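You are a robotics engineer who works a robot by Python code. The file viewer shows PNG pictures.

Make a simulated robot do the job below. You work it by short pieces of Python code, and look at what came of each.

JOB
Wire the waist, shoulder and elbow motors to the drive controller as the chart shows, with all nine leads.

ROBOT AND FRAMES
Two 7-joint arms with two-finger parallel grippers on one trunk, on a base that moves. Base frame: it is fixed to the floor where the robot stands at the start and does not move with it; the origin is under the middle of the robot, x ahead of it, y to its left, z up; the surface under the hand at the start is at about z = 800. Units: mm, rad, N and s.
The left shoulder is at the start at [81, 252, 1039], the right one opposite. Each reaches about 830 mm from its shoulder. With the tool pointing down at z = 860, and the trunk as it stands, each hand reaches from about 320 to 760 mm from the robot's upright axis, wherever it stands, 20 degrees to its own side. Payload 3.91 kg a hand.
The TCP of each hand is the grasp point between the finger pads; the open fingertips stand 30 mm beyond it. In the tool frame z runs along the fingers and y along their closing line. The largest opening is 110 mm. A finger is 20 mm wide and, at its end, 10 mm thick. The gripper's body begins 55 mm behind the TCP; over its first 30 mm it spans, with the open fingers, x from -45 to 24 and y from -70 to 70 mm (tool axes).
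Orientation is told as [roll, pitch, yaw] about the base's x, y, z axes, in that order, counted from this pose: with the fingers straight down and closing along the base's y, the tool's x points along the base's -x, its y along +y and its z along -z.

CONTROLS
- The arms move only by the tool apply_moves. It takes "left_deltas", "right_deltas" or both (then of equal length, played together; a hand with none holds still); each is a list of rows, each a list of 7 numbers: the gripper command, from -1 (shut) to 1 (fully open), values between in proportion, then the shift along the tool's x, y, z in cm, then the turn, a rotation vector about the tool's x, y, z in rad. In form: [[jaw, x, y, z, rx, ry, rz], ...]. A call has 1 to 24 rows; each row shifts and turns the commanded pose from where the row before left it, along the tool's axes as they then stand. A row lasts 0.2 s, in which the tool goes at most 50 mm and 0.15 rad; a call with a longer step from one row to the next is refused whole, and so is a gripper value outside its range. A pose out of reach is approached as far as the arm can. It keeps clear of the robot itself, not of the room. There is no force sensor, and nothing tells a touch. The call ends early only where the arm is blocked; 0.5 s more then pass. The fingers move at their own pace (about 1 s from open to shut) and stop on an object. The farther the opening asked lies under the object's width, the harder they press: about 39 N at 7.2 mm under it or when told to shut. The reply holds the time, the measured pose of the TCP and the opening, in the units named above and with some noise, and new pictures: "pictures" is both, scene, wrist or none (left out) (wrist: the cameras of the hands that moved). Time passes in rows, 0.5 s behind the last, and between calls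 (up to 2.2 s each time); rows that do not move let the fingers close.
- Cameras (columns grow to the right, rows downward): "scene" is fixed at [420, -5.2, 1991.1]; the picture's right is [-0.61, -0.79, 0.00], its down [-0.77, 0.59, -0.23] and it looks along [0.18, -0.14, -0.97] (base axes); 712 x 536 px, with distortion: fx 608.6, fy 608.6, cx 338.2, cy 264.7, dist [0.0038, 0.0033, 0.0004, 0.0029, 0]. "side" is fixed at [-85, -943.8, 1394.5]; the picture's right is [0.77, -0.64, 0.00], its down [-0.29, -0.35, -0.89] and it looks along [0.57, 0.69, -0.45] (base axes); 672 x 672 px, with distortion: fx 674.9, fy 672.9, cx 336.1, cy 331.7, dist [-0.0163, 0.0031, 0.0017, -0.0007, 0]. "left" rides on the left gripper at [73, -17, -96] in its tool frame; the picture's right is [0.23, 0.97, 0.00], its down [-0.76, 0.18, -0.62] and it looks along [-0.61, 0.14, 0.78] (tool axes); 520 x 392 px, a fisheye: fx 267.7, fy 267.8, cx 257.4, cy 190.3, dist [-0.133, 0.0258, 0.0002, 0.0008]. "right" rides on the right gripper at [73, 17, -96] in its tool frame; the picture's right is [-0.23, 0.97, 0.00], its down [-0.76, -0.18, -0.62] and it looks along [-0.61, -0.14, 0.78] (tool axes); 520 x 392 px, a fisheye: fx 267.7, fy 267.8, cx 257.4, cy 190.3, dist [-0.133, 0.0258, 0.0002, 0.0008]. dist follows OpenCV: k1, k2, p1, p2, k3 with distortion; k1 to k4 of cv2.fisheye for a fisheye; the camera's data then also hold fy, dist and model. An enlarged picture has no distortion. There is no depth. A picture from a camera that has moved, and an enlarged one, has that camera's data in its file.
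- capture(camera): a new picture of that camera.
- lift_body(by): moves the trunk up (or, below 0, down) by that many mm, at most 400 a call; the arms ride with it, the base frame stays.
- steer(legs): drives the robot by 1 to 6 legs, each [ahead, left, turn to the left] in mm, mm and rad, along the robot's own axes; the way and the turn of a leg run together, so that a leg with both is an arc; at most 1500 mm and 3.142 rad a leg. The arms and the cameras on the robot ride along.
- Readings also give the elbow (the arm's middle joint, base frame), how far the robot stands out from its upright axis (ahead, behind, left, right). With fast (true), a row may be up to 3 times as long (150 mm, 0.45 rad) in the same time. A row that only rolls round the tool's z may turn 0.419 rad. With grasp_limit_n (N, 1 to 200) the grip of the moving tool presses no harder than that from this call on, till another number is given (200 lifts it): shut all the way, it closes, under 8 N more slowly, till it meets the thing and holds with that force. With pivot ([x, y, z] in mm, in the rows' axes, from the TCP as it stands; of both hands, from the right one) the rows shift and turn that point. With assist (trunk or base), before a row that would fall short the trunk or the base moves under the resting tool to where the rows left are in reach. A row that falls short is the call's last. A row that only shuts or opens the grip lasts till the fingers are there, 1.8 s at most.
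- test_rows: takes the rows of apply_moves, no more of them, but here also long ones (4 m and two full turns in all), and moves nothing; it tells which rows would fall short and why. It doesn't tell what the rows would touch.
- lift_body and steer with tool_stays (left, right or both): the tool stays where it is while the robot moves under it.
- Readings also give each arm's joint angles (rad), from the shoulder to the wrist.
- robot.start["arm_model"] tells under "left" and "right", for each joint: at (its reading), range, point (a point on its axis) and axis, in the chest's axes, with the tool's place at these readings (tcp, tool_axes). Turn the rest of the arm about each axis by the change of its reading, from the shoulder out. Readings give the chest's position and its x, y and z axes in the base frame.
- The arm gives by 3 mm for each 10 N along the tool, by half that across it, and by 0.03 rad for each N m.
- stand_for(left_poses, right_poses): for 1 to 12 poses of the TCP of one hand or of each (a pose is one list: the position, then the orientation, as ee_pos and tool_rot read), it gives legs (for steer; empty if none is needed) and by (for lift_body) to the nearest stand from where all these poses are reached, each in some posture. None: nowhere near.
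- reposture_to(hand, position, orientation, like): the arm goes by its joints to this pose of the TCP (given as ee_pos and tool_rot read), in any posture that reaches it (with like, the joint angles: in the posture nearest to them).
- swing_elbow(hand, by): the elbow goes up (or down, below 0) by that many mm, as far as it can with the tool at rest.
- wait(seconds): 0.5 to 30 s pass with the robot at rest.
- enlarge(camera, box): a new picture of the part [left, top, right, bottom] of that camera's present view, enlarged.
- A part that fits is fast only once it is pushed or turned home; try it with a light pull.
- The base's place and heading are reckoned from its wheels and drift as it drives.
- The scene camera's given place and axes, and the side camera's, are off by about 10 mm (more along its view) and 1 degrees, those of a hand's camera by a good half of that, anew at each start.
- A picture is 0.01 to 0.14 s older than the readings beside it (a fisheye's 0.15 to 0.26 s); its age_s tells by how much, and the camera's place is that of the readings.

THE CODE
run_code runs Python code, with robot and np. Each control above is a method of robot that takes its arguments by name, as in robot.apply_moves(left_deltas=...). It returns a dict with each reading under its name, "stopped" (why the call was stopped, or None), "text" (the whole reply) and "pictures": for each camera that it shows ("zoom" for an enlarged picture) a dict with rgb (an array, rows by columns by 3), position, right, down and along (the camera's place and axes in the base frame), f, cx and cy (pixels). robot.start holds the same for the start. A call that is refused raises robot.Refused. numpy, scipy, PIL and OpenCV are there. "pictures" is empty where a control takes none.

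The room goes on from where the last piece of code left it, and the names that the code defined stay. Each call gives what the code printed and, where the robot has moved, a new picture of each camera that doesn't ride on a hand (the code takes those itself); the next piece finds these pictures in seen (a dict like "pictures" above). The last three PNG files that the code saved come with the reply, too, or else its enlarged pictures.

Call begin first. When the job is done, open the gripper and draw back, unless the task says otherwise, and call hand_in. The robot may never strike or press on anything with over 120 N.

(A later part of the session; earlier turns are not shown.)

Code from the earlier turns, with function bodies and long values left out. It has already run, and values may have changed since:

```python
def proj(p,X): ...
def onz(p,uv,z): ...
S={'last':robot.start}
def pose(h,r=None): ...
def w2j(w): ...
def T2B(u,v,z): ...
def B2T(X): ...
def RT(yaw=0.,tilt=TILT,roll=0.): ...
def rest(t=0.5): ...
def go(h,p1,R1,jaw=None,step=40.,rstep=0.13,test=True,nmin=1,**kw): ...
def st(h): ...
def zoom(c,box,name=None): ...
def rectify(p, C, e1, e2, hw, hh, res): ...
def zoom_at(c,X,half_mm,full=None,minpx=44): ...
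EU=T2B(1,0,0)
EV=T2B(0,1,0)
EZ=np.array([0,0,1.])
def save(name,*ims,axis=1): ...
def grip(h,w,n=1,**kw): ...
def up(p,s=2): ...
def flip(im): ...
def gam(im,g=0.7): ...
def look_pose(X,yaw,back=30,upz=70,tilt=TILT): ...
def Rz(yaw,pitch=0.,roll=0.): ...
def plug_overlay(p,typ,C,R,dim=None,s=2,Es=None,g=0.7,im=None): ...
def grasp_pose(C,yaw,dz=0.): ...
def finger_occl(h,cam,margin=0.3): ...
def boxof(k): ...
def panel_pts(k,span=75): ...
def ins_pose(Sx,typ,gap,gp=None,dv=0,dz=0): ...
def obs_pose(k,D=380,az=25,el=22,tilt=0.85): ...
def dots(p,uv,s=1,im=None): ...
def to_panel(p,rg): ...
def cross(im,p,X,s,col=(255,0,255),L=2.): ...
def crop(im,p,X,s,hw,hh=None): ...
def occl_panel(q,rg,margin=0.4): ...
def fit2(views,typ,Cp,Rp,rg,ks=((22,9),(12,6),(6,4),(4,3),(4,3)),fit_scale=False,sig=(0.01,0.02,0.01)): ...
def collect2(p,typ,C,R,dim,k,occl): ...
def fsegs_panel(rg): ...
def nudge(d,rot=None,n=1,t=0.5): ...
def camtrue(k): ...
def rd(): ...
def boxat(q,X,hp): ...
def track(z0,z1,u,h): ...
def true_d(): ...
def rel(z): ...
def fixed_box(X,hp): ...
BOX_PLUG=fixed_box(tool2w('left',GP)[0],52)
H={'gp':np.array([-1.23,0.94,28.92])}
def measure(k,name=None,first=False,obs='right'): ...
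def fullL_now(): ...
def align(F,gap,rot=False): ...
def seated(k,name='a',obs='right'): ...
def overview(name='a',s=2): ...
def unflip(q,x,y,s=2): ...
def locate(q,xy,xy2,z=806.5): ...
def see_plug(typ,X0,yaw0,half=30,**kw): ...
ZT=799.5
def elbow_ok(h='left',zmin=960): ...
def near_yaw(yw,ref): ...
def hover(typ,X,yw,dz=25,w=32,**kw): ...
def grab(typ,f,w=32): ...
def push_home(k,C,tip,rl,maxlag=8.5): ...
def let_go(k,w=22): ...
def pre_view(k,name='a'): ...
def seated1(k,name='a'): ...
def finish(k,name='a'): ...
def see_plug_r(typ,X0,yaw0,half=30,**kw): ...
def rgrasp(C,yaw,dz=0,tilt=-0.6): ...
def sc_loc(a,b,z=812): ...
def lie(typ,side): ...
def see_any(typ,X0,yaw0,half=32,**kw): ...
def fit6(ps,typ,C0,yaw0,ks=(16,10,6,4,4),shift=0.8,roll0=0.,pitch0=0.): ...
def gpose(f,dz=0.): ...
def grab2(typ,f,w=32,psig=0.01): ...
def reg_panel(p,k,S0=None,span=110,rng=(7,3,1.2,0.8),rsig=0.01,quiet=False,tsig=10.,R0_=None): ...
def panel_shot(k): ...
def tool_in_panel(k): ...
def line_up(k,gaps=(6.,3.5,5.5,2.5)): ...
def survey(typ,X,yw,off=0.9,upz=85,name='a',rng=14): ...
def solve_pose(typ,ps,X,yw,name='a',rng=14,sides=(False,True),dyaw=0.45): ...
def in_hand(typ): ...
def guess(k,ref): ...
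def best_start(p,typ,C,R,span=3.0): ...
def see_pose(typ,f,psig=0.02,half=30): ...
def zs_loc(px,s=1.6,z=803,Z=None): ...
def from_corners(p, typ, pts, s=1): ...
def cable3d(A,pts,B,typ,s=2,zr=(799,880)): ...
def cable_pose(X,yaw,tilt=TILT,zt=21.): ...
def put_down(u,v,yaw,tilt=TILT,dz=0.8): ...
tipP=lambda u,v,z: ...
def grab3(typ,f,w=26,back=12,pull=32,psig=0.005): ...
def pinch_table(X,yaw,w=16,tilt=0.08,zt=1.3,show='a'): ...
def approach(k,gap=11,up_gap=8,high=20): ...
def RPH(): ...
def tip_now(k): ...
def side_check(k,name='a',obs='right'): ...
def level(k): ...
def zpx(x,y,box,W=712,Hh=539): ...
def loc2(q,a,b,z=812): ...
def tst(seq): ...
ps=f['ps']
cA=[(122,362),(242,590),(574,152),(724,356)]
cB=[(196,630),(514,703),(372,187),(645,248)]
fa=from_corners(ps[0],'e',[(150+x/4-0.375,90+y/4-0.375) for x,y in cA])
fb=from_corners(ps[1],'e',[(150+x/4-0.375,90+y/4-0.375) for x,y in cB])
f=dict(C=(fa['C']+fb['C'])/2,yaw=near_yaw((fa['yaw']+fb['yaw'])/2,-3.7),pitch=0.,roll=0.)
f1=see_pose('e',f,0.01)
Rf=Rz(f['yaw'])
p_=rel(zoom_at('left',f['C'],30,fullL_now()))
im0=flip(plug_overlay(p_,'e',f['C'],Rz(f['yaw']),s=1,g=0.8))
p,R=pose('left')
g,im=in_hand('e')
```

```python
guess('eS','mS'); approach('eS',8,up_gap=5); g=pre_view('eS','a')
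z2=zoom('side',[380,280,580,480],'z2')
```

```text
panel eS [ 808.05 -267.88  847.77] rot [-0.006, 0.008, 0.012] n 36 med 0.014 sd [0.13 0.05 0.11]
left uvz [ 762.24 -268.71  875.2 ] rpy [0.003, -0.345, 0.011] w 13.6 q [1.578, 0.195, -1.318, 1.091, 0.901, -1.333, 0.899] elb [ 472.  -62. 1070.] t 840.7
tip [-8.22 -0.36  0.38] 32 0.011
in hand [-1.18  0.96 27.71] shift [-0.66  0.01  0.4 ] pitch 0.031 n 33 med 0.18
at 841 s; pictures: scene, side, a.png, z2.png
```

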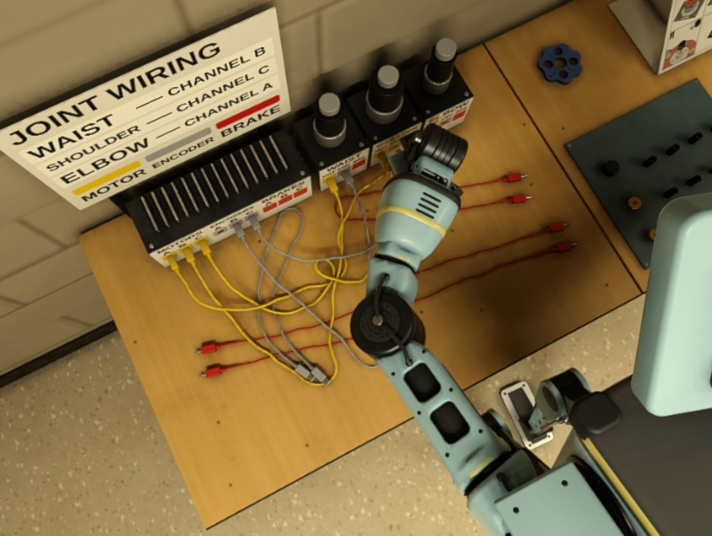

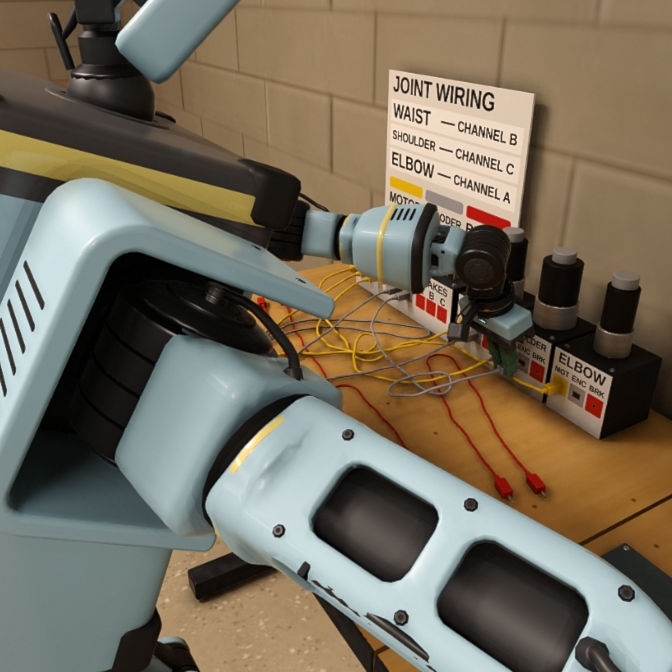

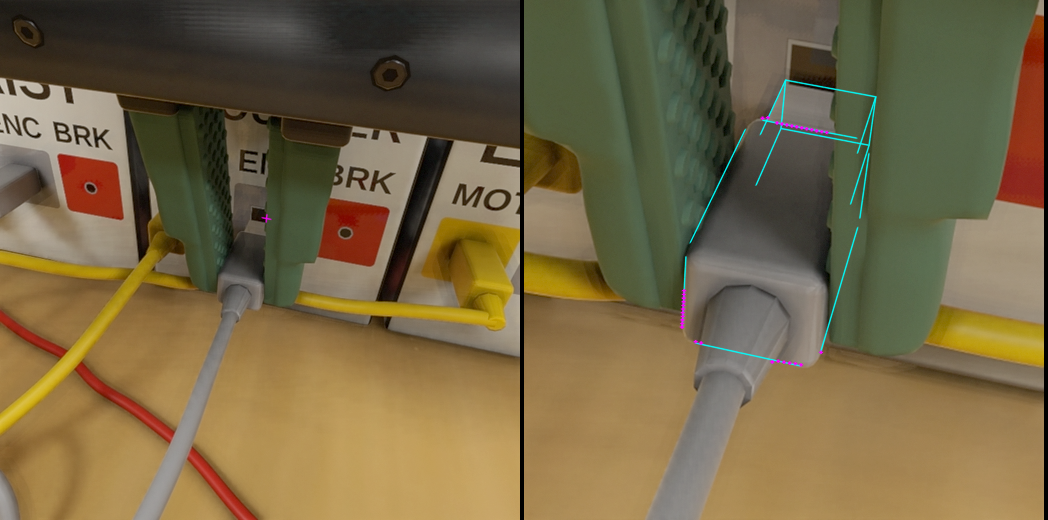

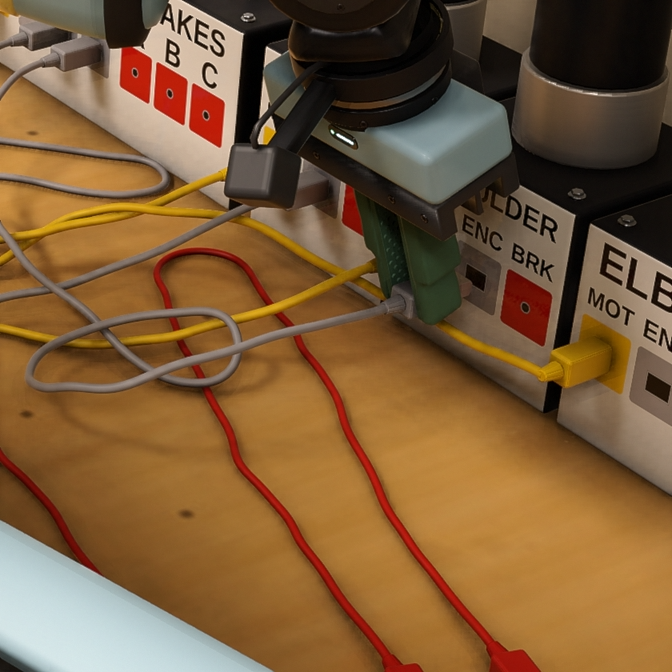

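```python
H['gp']=H['gp']*0.4+g*0.6; H['pitch']=0.017
level('eS'); ok=finish('eS','a')
```

```text
tip [-2.33 -0.02 -0.25] aim [-2.47 -0.   -0.05] spread [0.25 0.23 0.3 ] 32 sd [0.17 0.13 0.14]
  push C [-25.33  -0.13   0.22] in 2.5 lag 0.5 pitch -0.354
  push C [-22.07   0.01   0.26] in 5.8 lag 0.7 pitch -0.354
  push C [-20.46   0.26   0.35] in 7.4 lag 2.6 pitch -0.35
  push C [-19.11   0.08   0.5 ] in 8.7 lag 4.8 pitch -0.346
  push C [-15.46   0.08   0.53] in 12.4 lag 4.6 pitch -0.348
  push C [-14.49  -0.07   0.65] in 13.3 lag 7.2 pitch -0.341
  push C [-14.49  -0.13   0.74] in 13.3 lag 9.2 pitch -0.338
  light pull C [-14.61  -0.02   0.22] -0.361
home: True
seated eS [-13.76  -0.01   0.03] [-0.001, -0.169, -0.002] 54
at 861 s; pictures: scene, side, a.png
```

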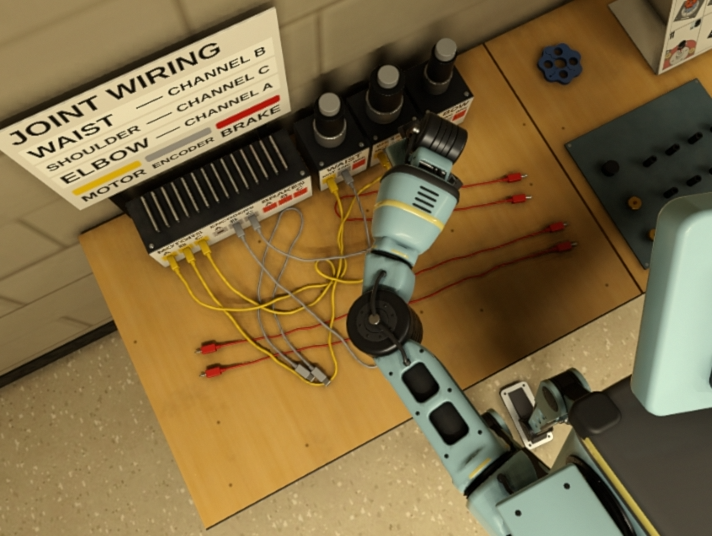

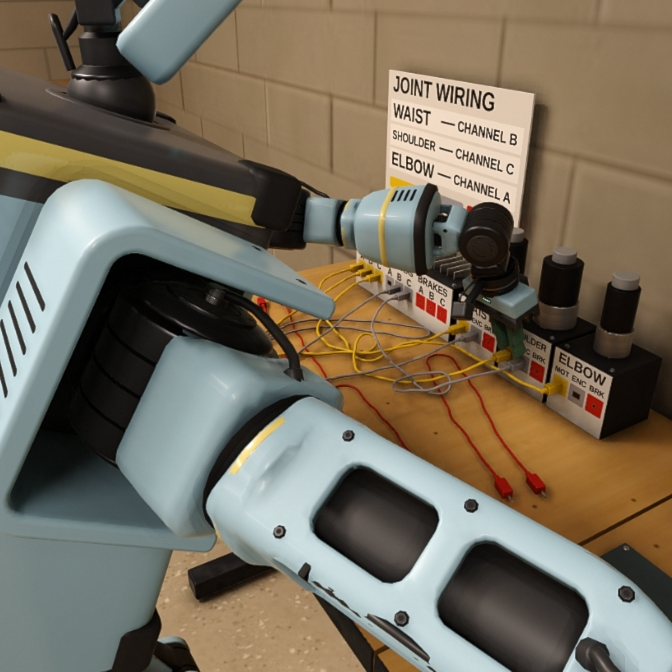

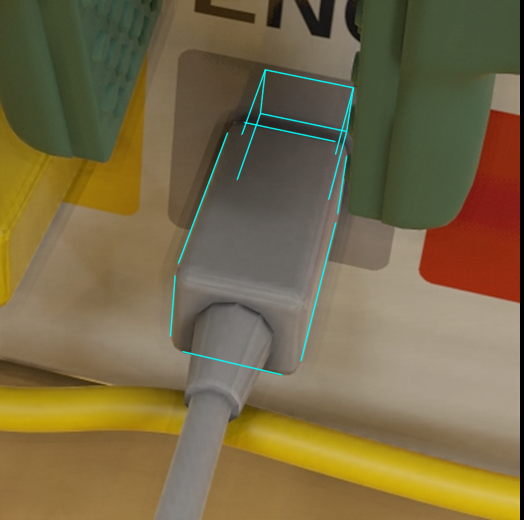

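```python
p,R=pose('left'); go('left',p+EZ*80-EU*30,R,step=30)
go('left',T2B(600,330,1020),RT(0.0),jaw=w2j(60)); rest(0.5)
z=zoom('scene',[160,130,580,440],'z1')
z3=zoom('scene',[250,310,360,400],'z3')
```

```text
at 866 s; pictures: scene, side, z1.png, z3.png
```

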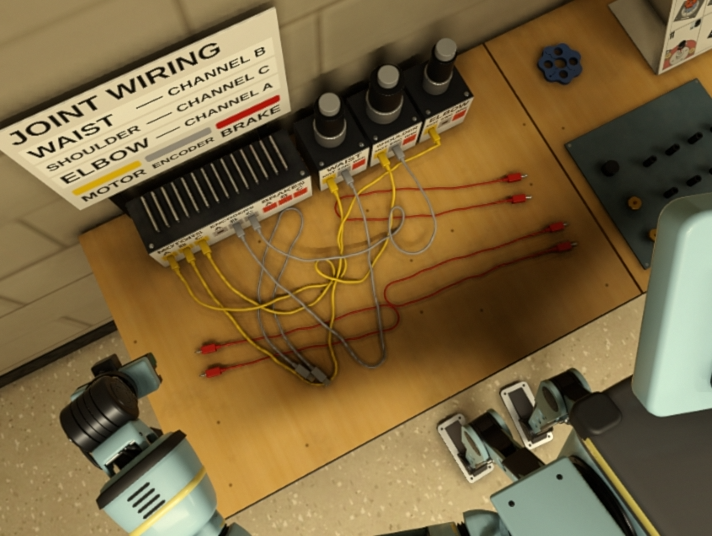

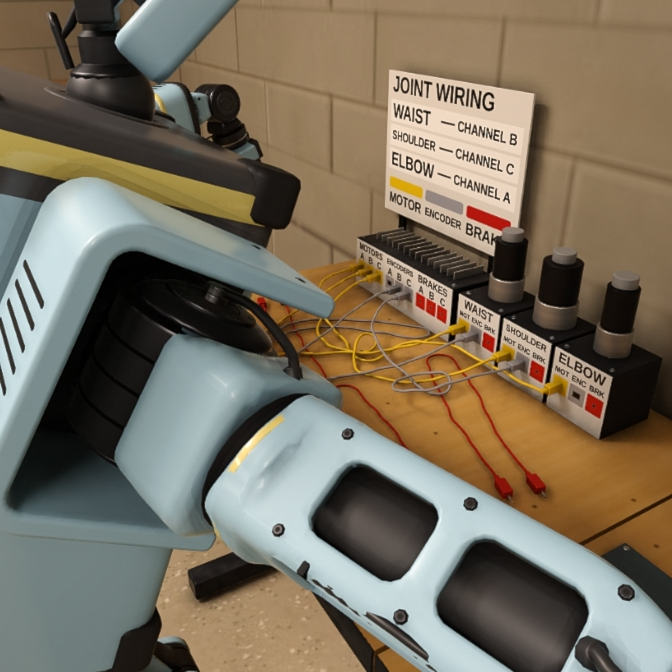

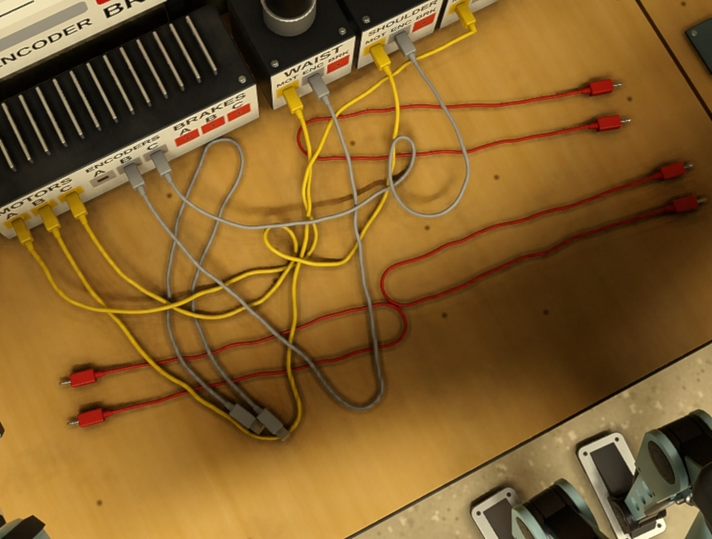

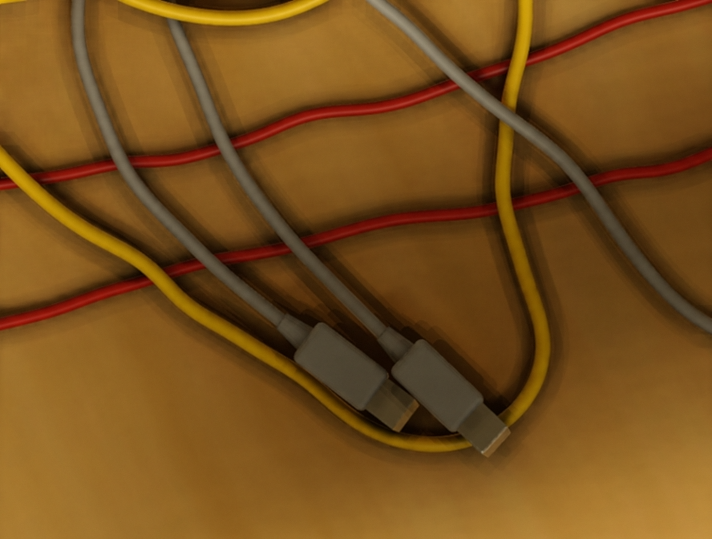

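```python
Xc,yc=loc2(z3,(318,268),(378,330),z=804); yc=near_yaw(yc,-3.0); print(B2T(Xc),yc)
go('left',T2B(560,150,1000),RT(-1.5)); elbow_ok()
go('left',*look_pose(Xc,yc,0,80),jaw=w2j(70)); elbow_ok(); rest(0.6)
q1=rel(zoom_at('left',Xc,60,fullL_now())); save('a',up(flip(gam(q1['rgb'],0.7)),2)); st('left')
```

```text
[530.16  86.72 806.  ] -2.8447160356038643
Traceback (most recent call last):
  File "code117", line 4, in <module>
    q1=rel(zoom_at('left',Xc,60,fullL_now())); save('a',up(flip(gam(q1['rgb'],0.7)),2)); st('left')
                                                        ~~^^^^^^^^^^^^^^^^^^^^^^^^^^^^
  File "code20", line 12, in up
    def up(p,s=2): return cv2.resize(p['rgb'],None,fx=s,fy=s,interpolation=cv2.INTER_CUBIC)
                                     ~^^^^^^^
IndexError: only integers, slices (`:`), ellipsis (`...`), numpy.newaxis (`None`) and integer or boolean arrays are valid indices
at 872 s; pictures: scene, side, 2006_zoom.png
```

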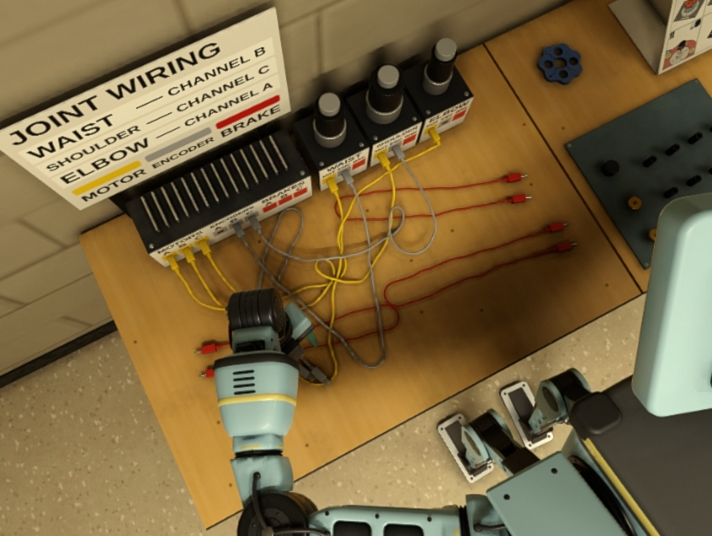

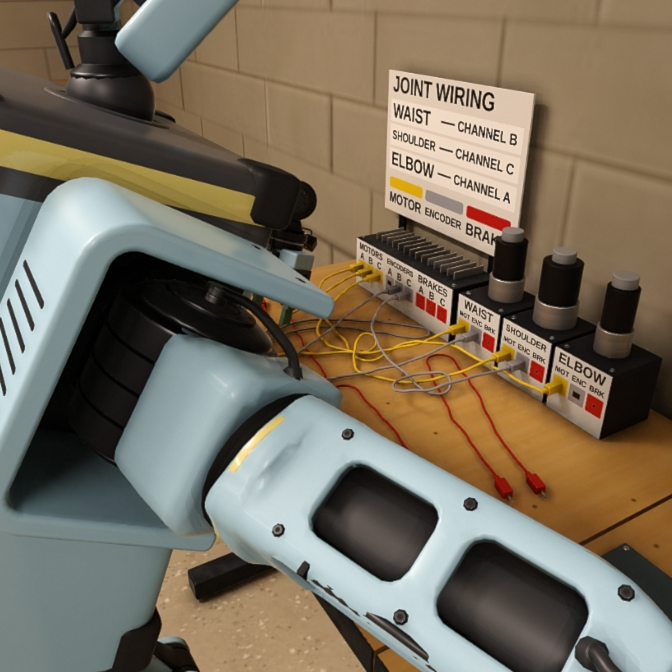

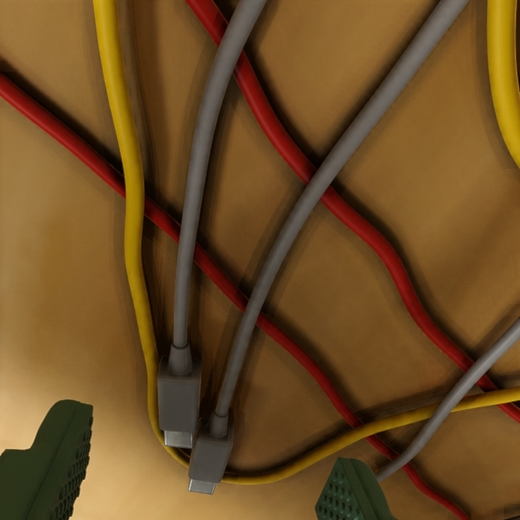

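```python
def uv_(q,pts,z): return B2T(onz(q,pts,z))[:,:2]
a_=uv_(q1,[(221,415),(232,375),(250,318),(277,258),(318,186)],ZT+6); print('cable a',a_.round(1).tolist())
b_=uv_(q1,[(180,345),(183,290),(190,235),(200,165),(225,65)],ZT+6); print('cable b',b_.round(1).tolist())
print('b housing',uv_(q1,[(199,372),(196,428),(158,372)],ZT+12.5).round(1).tolist())
print('red1',uv_(q1,[(200,258),(250,310),(300,355),(345,415)],ZT+2).round(1).tolist())
print('red2',uv_(q1,[(260,115),(320,192),(385,250),(420,320)],ZT+2).round(1).tolist())
def topview(q,X,hw=70,res=0.2,z=None,g=0.7):
    C0=np.array([X[0],X[1],ZT+5 if z is None else z]); im=rectify(q,C0,-EV,-EU,hw,hw,res); return gam(im,g),C0
im,C0=topview(q1,Xc,70,0.2); save('a',im); print(im.shape,B2T(C0))
```

```text
cable a [[497.2, 74.0], [516.3, 80.9], [538.7, 88.3], [558.5, 92.5], [578.4, 94.7]]
cable b [[517.3, 102.5], [535.5, 110.7], [550.9, 116.5], [566.8, 122.2], [585.7, 126.5]]
b housing [[516.0, 93.7], [491.4, 81.4], [508.1, 105.5]]
red1 [[544.7, 110.3], [538.8, 88.5], [533.9, 64.2], [521.3, 31.6]]
red2 [[581.5, 114.6], [576.5, 92.1], [574.8, 67.0], [565.1, 41.2]]
(700, 700, 3) [530.16  86.72 804.5 ]
at 872 s; pictures: a.png
```

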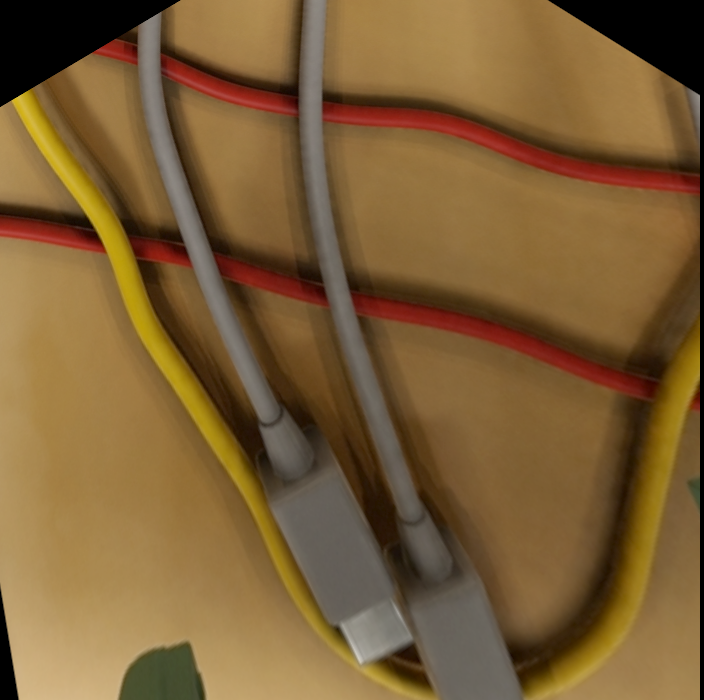

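```python
Xp=T2B(558.5,92.5,ZT); R=RT(-3.08,0.08); zt=2.0
P=np.array([Xp[0],Xp[1],ZT+zt])-R@np.array([10,0.9,30.])+R@np.array([10.,0,0])*[1,1,0]
go('left',P+EZ*30,R,jaw=w2j(14),step=20); elbow_ok(); rest(0.5); go('left',P+EZ*8,R,step=10); rest(0.6)
q=rel(zoom_at('left',Xp+EZ*5,35,fullL_now())); save('a',flip(gam(q['rgb'],0.7)),topview(q,Xp,52,0.2)[0]); st('left')
```

```text
left uvz [561.72  93.25 838.4 ] rpy [0.0, -0.078, 3.207] w 14.0 q [1.302, 1.159, -1.192, 1.642, 1.346, -1.436, -2.621] elb [ 295.  204. 1098.] t 874.9
at 875 s; pictures: scene, side, a.png
```

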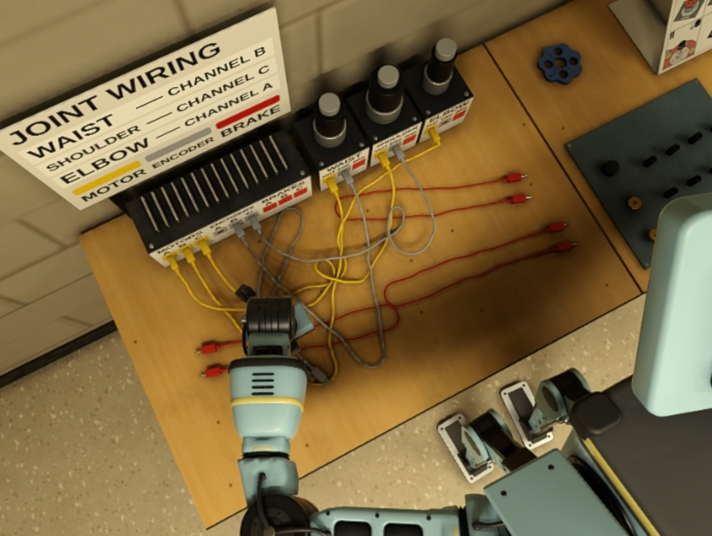

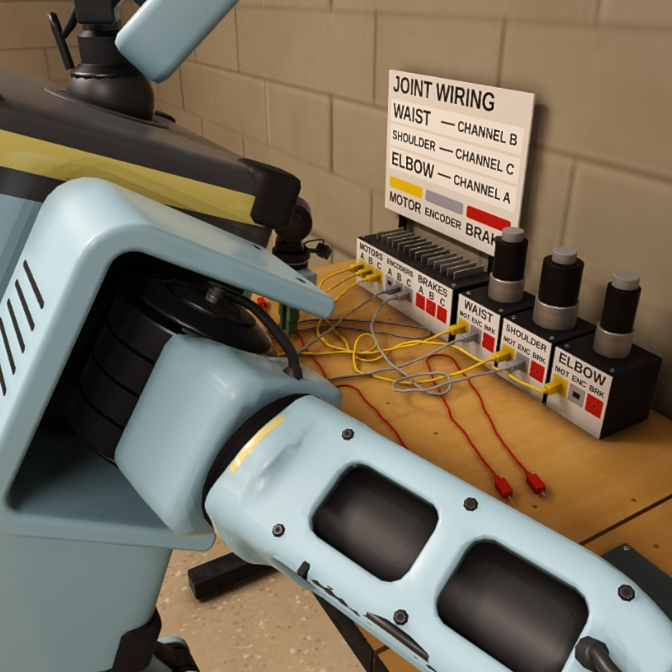

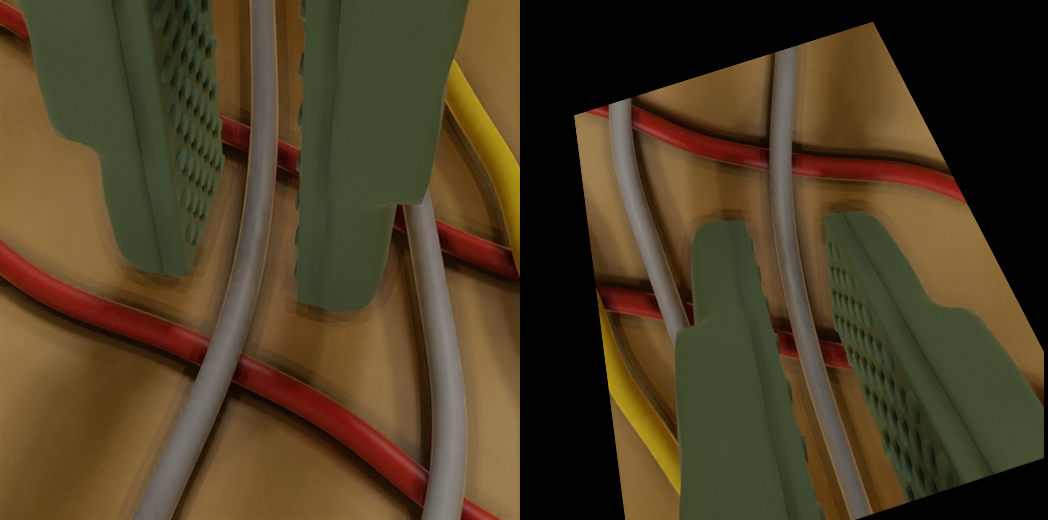

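```python
P=P+EU*0.5
go('left',P,R,step=6); rest(0.6); grip('left',0); rest(0.5); print('pinched',S['last']['left_width'])
go('left',P+EZ*28,R,step=10); rest(0.6)
im1=flip(gam(rel(zoom_at('left',T2B(520,85,820),60,fullL_now()))['rgb'],0.7))
go('left',P+EZ*28-EU*85+EV*5,R,step=15); rest(0.6)
im2=flip(gam(rel(zoom_at('left',T2B(440,85,820),70,fullL_now()))['rgb'],0.7))
save('a',im1,im2); z3=zoom('scene',[220,190,420,440],'z3'); st('left')
```

```text
pinched 3.3
left uvz [477.42  99.59 861.4 ] rpy [0.003, -0.086, 3.203] w 3.3 q [1.204, 1.412, -1.175, 1.962, 1.388, -1.368, -2.534] elb [ 226.  235. 1138.] t 881.6
at 882 s; pictures: scene, side, a.png, z3.png
```

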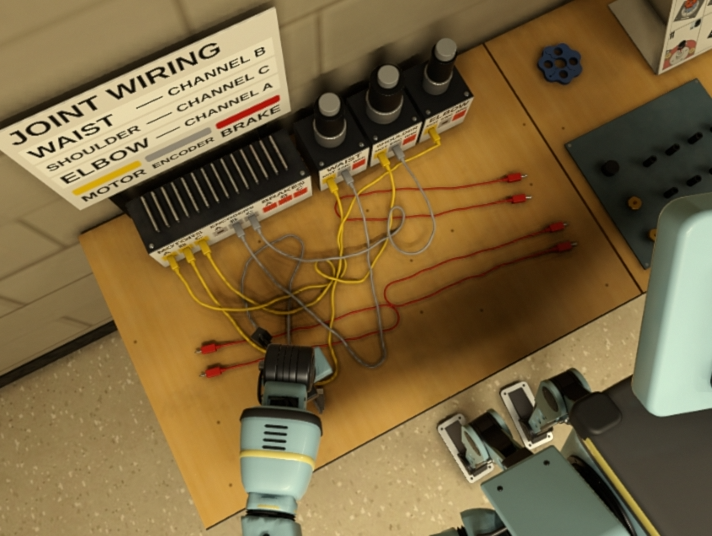

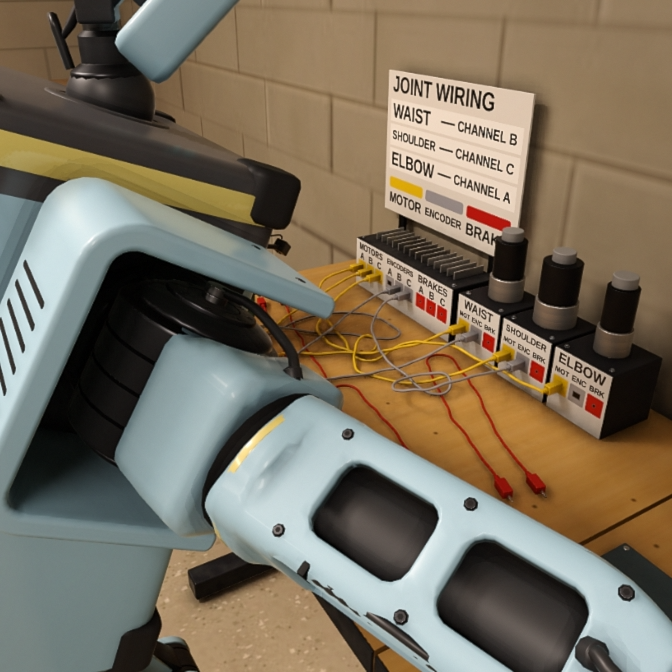

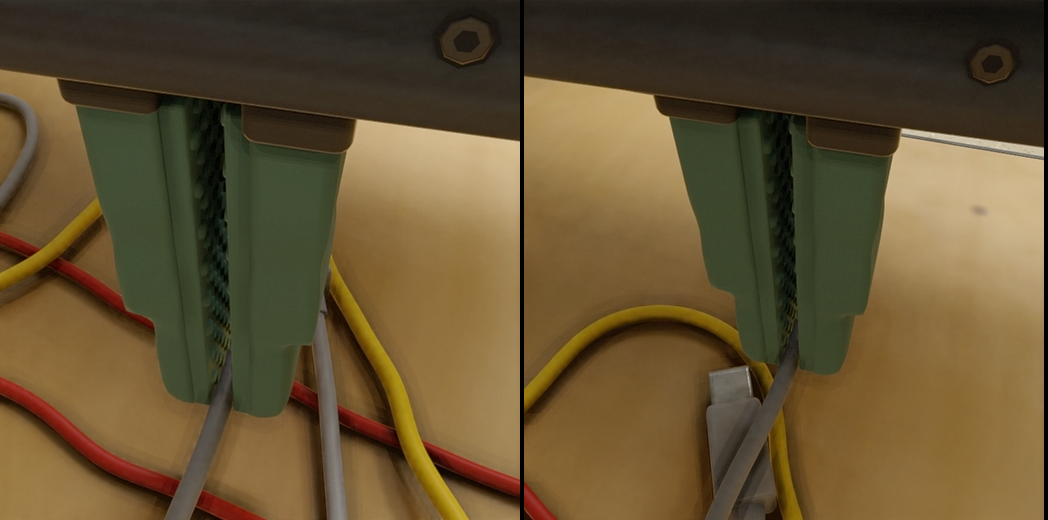

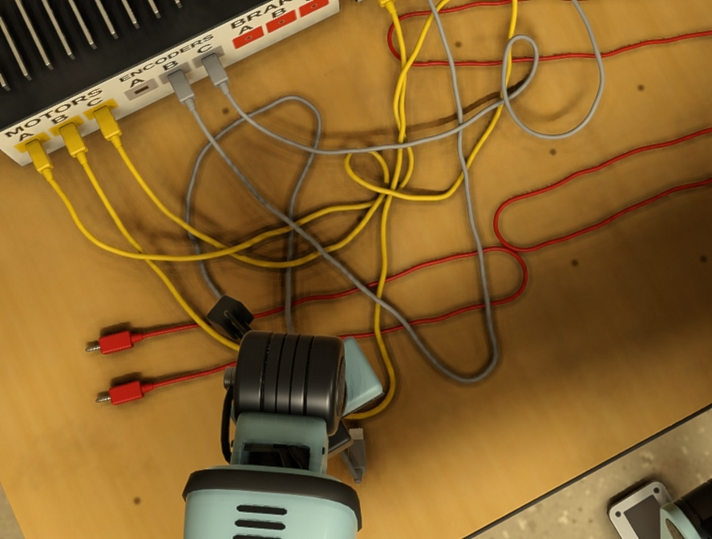

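```python
p,R=pose('left')
go('left',p-EU*5-EV*22-EZ*16,R,step=10); rest(0.5); grip('left',14); rest(0.5)
p,R=pose('left'); go('left',p+EZ*60,R,step=20)
go('left',*look_pose(T2B(400,50,ZT),-3.1,0,95),jaw=w2j(70)); rest(0.6)
q1=rel(zoom_at('left',T2B(410,50,805),60,fullL_now())); im,C0=topview(q1,T2B(410,50,805),65,0.25); save('a',flip(gam(q1['rgb'],0.7)),im); st('left')
```

```text
left uvz [400.85  51.67 895.6 ] rpy [0.004, -0.354, 3.183] w 69.8 q [1.197, 1.424, -1.138, 2.154, 1.559, -1.623, -2.384] elb [ 225.  234. 1144.] t 887.0
at 887 s; pictures: scene, side, a.png
```

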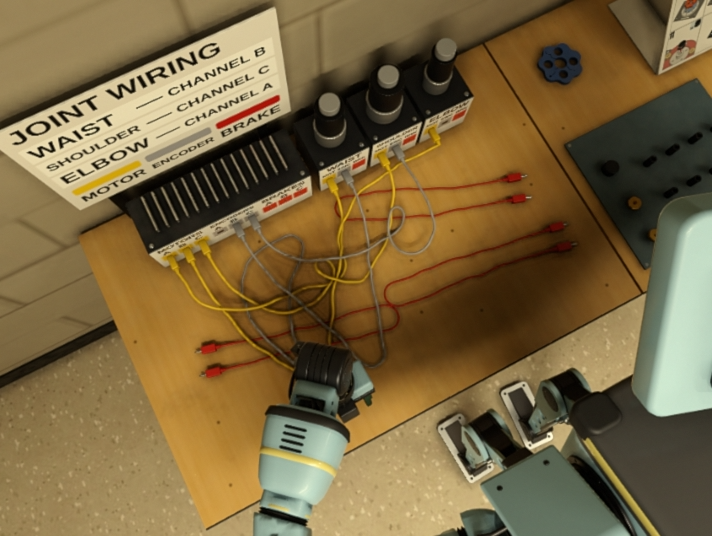

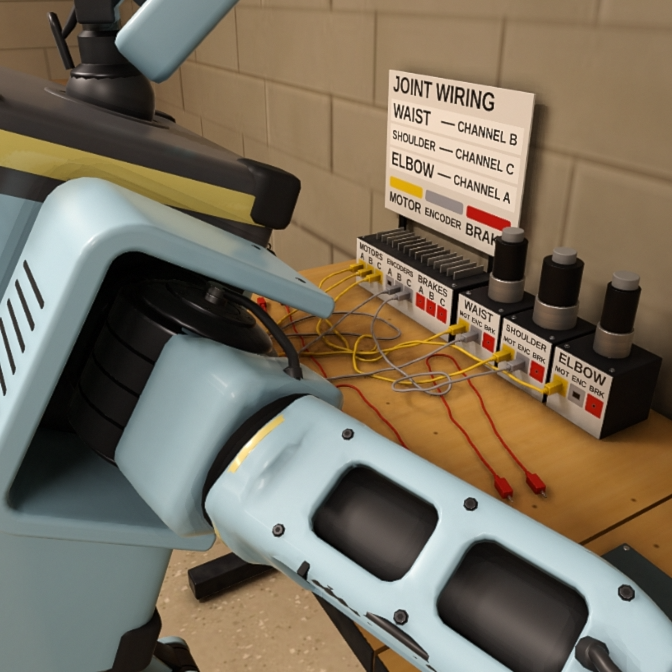

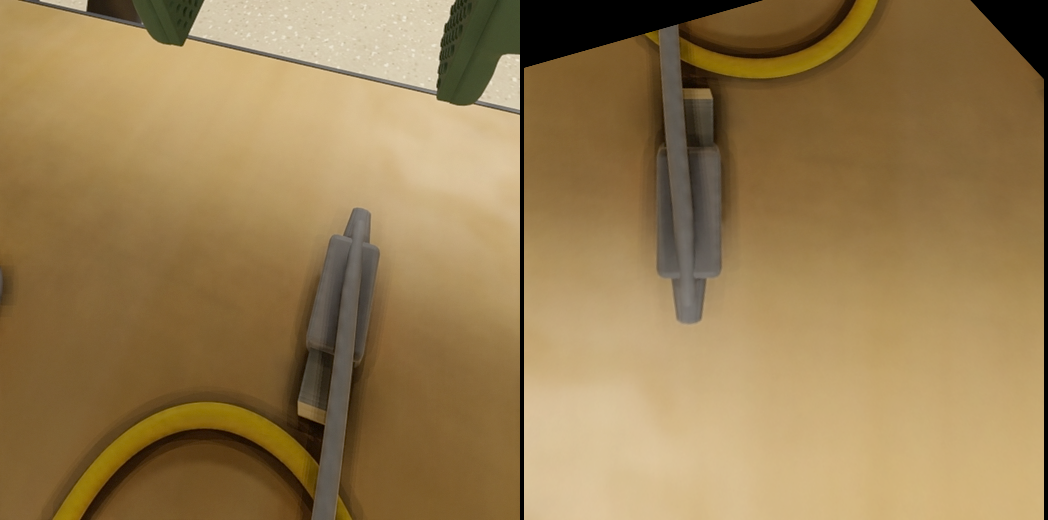

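```python
Xq=T2B(450,75,806)
go('left',*look_pose(Xq,-1.6,-10,85,tilt=0.5),jaw=w2j(100)); elbow_ok(); rest(0.6)
q2=rel(zoom_at('left',Xq,85,fullL_now())); save('a',flip(gam(up(q2,2),0.7))); st('left')
```

```text
left uvz [450.51  62.07 884.1 ] rpy [0.002, -0.499, -1.598] w 99.7 q [1.052, 1.588, -1.112, 1.97, 1.944, -1.028, -1.429] elb [ 186.  240. 1176.] t 890.4
at 890 s; pictures: scene, side, a.png
```

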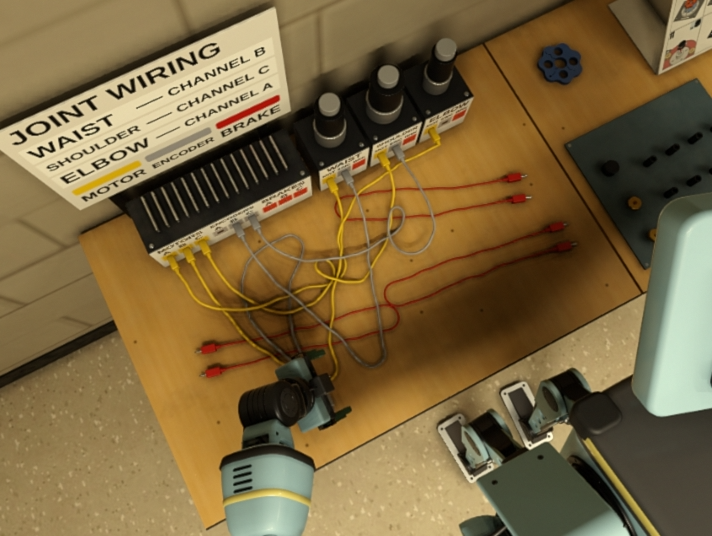

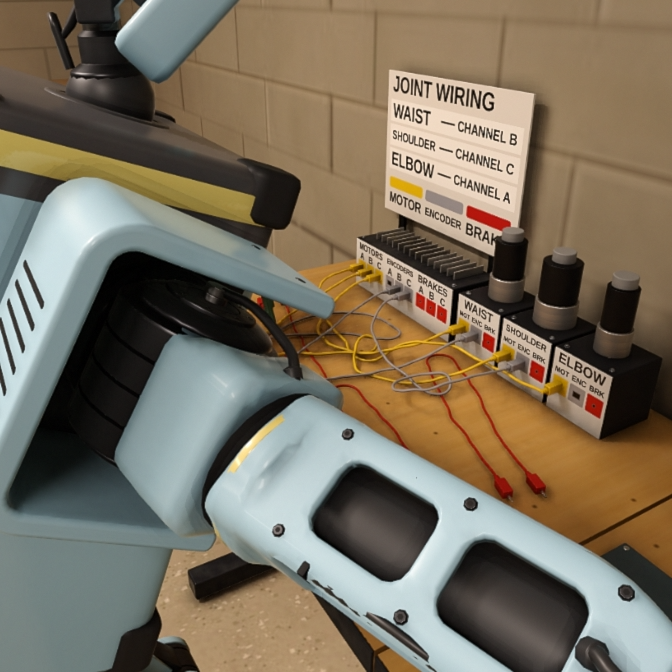

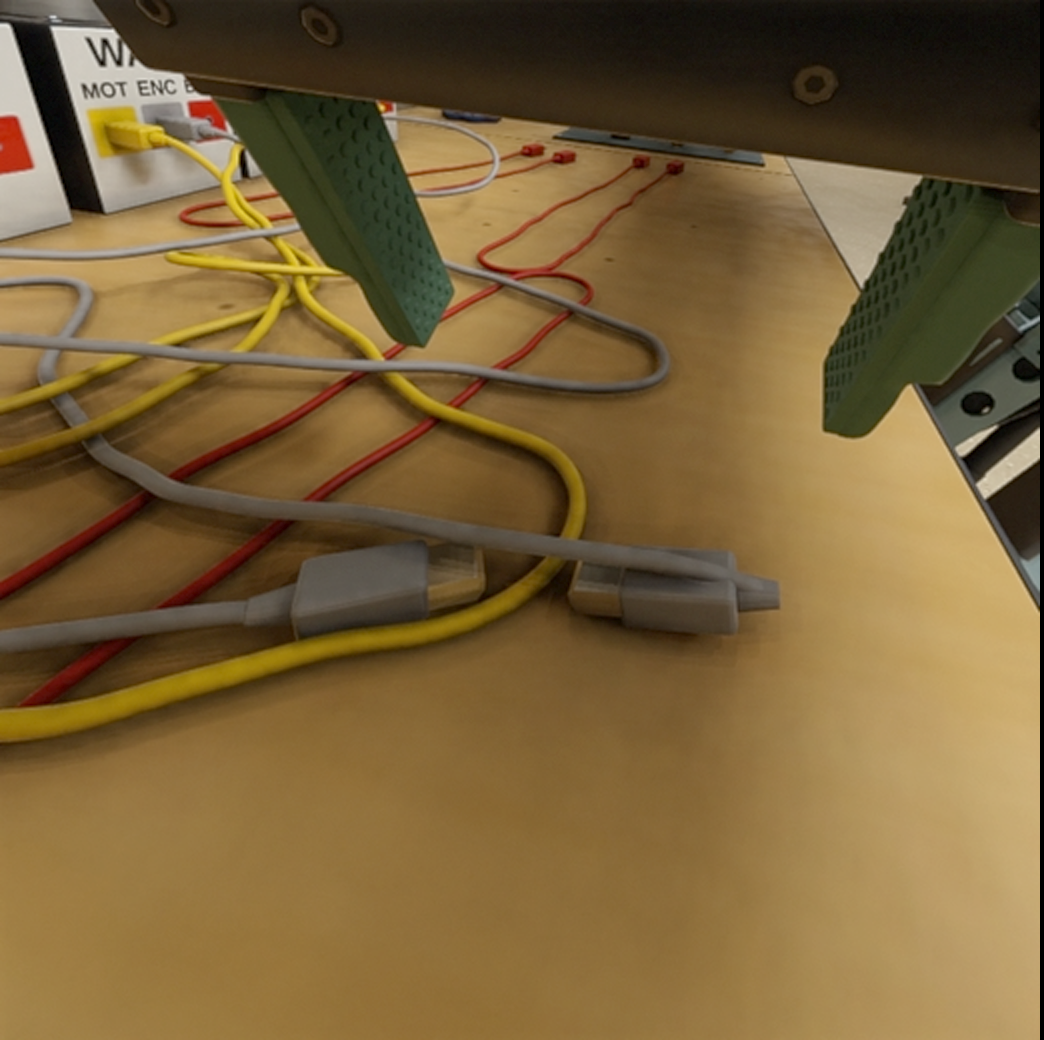

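```python
def curve3d(qa,pa,sa,qb,pb,sb,zs=np.arange(ZT+1,ZT+70,0.2)):
    # pa: pts in flipped qa (scale sa); pb: polyline in flipped qb (scale sb)
    B=np.array([unflip(qb,x,y,sb) for x,y in pb]); t=np.linspace(0,len(B)-1,400); Bd=np.stack([np.interp(t,np.arange(len(B)),B[:,i]) for i in(0,1)],1); out=[]
    for x,y in pa:
        Xs=np.array([onz(qa,[unflip(qa,x,y,sa)],z)[0] for z in zs]); d=np.linalg.norm(proj(qb,Xs)[:,None]-Bd[None],axis=2).min(1); i=d.argmin()
        out.append(Xs[i]); print(B2T(Xs[i]).round(1),'miss px %.1f'%d[i])
    return np.array(out)
cv_=curve3d(q2,[(760,588),(700,568),(640,558),(580,550),(520,542),(470,534),(420,524)],2,q1,[(360,215),(356,250),(350,290),(344,350),(337,410),(330,465),(324,518)],1)
```

```text
[407.7  73.7 817.7] miss px 0.3
[422.5  74.6 820.7] miss px 0.2
[436.8  75.7 820.7] miss px 0.2
[451.2  77.  820.3] miss px 0.4
[465.8  78.2 819.7] miss px 0.2
[476.2  83.2 824.7] miss px 48.3
[483.5  91.5 834.5] miss px 141.6
at 890 s; pictures: none, as the robot has not moved
```

```python
Xp=T2B(452,77,ZT); R=RT(-3.07,0.08); zt=12.0
P=np.array([Xp[0],Xp[1],ZT+zt])-R@np.array([10,0.9,30.])+R@np.array([10.,0,0])*[1,1,0]
go('left',P+EZ*45,R,jaw=w2j(18),step=20); elbow_ok(); rest(0.5); go('left',P,R,step=10); rest(0.6)
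im1=flip(gam(zoom('left',BOX_PLUG)['rgb'],0.7)); grip('left',0); rest(0.5); wd=S['last']['left_width']; print('pinched',wd)
im2=flip(gam(zoom('left',BOX_PLUG)['rgb'],0.7)); save('a',im1,im2)
assert 2.3<wd<5
go('left',P+EZ*6-EU*55+EV*(-3),R,step=8); rest(0.6)
z3=zoom('scene',[270,350,390,440],'z3')
```

```text
pinched 3.1
at 899 s; pictures: scene, side, a.png, z3.png
```

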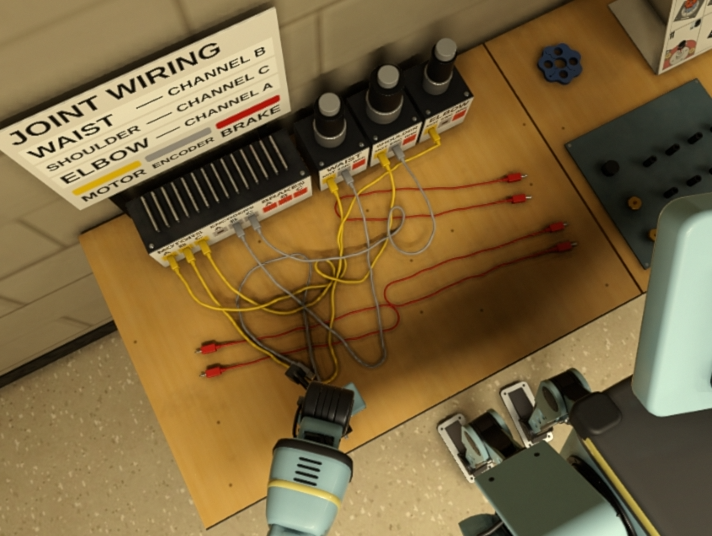

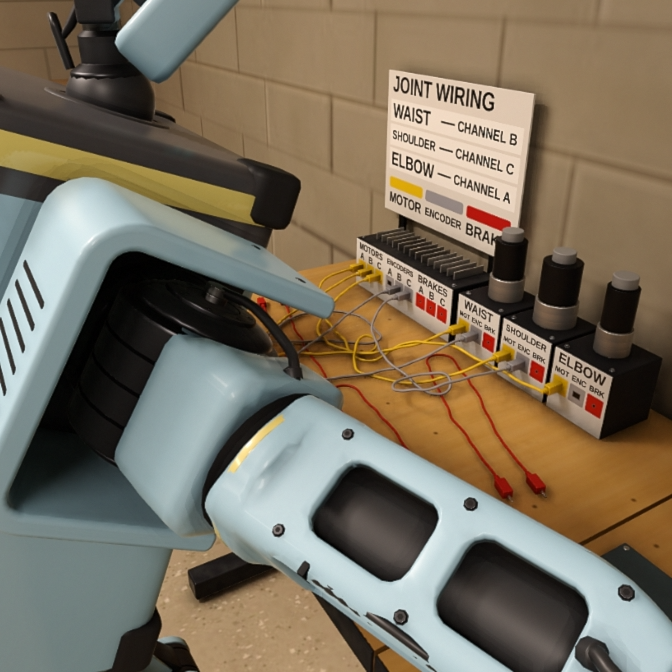

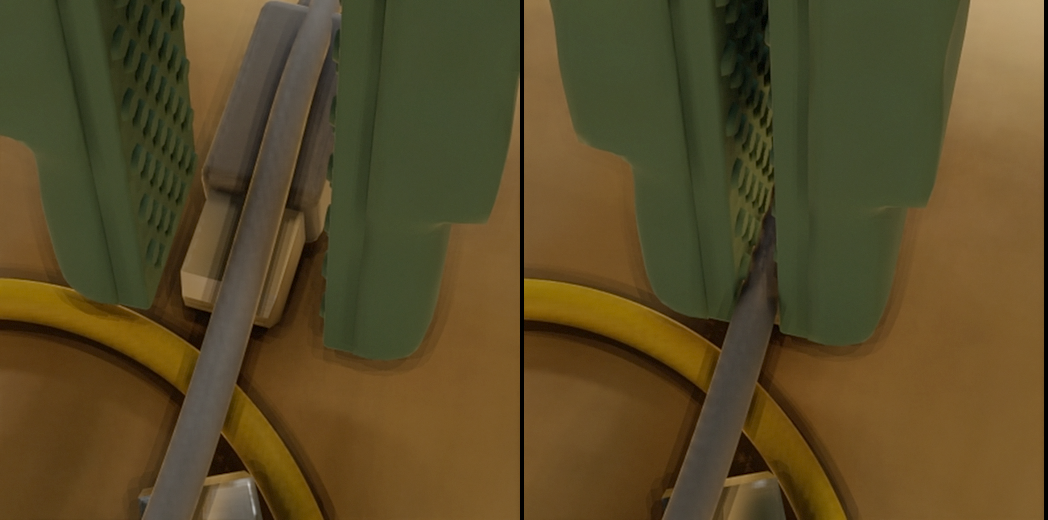

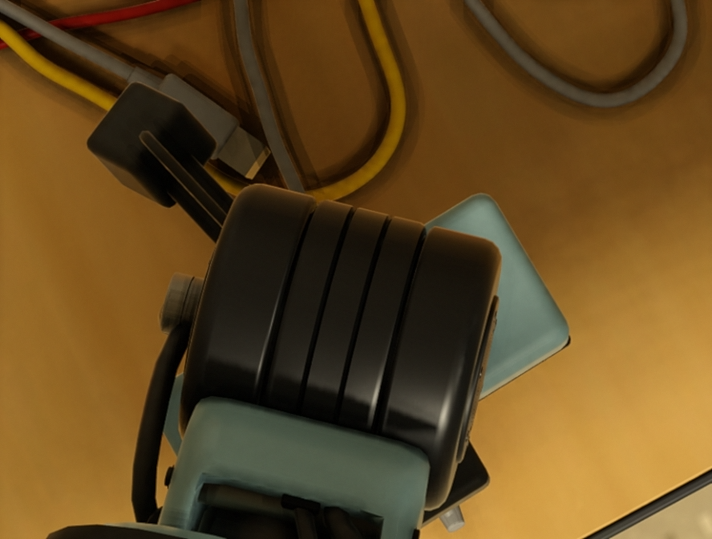

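```python
p0,R=pose('left'); p0=p0-EZ*6; dirv=np.cos(0.07)*EU+np.sin(0.07)*EV; ims=[]
def peek(X,half=70):
    return flip(gam(zoom_at('right',X,half)['rgb'],0.7))
Xo=T2B(400,75,830); ims.append(peek(Xo))
for th in np.radians([30,50,70,90,110,130,150,165]):
    go('left',p0+dirv*54*(1-np.cos(th))+EZ*(2+46*np.sin(th)),R,step=10)
    if round(np.degrees(th)) in(70,110,165): rest(0.5); ims.append(peek(Xo))
save('a',*ims[:2]); save('b',*ims[2:]); z3=zoom('scene',[270,350,390,440],'z3'); st('left')
```

```text
left uvz [505.44  81.29 855.1 ] rpy [-0.001, -0.083, 3.214] w 3.1 q [1.145, 1.292, -1.061, 1.892, 1.34, -1.447, -2.506] elb [ 251.  221. 1110.] t 907.7
at 908 s; pictures: scene, side, a.png, b.png, z3.png
```

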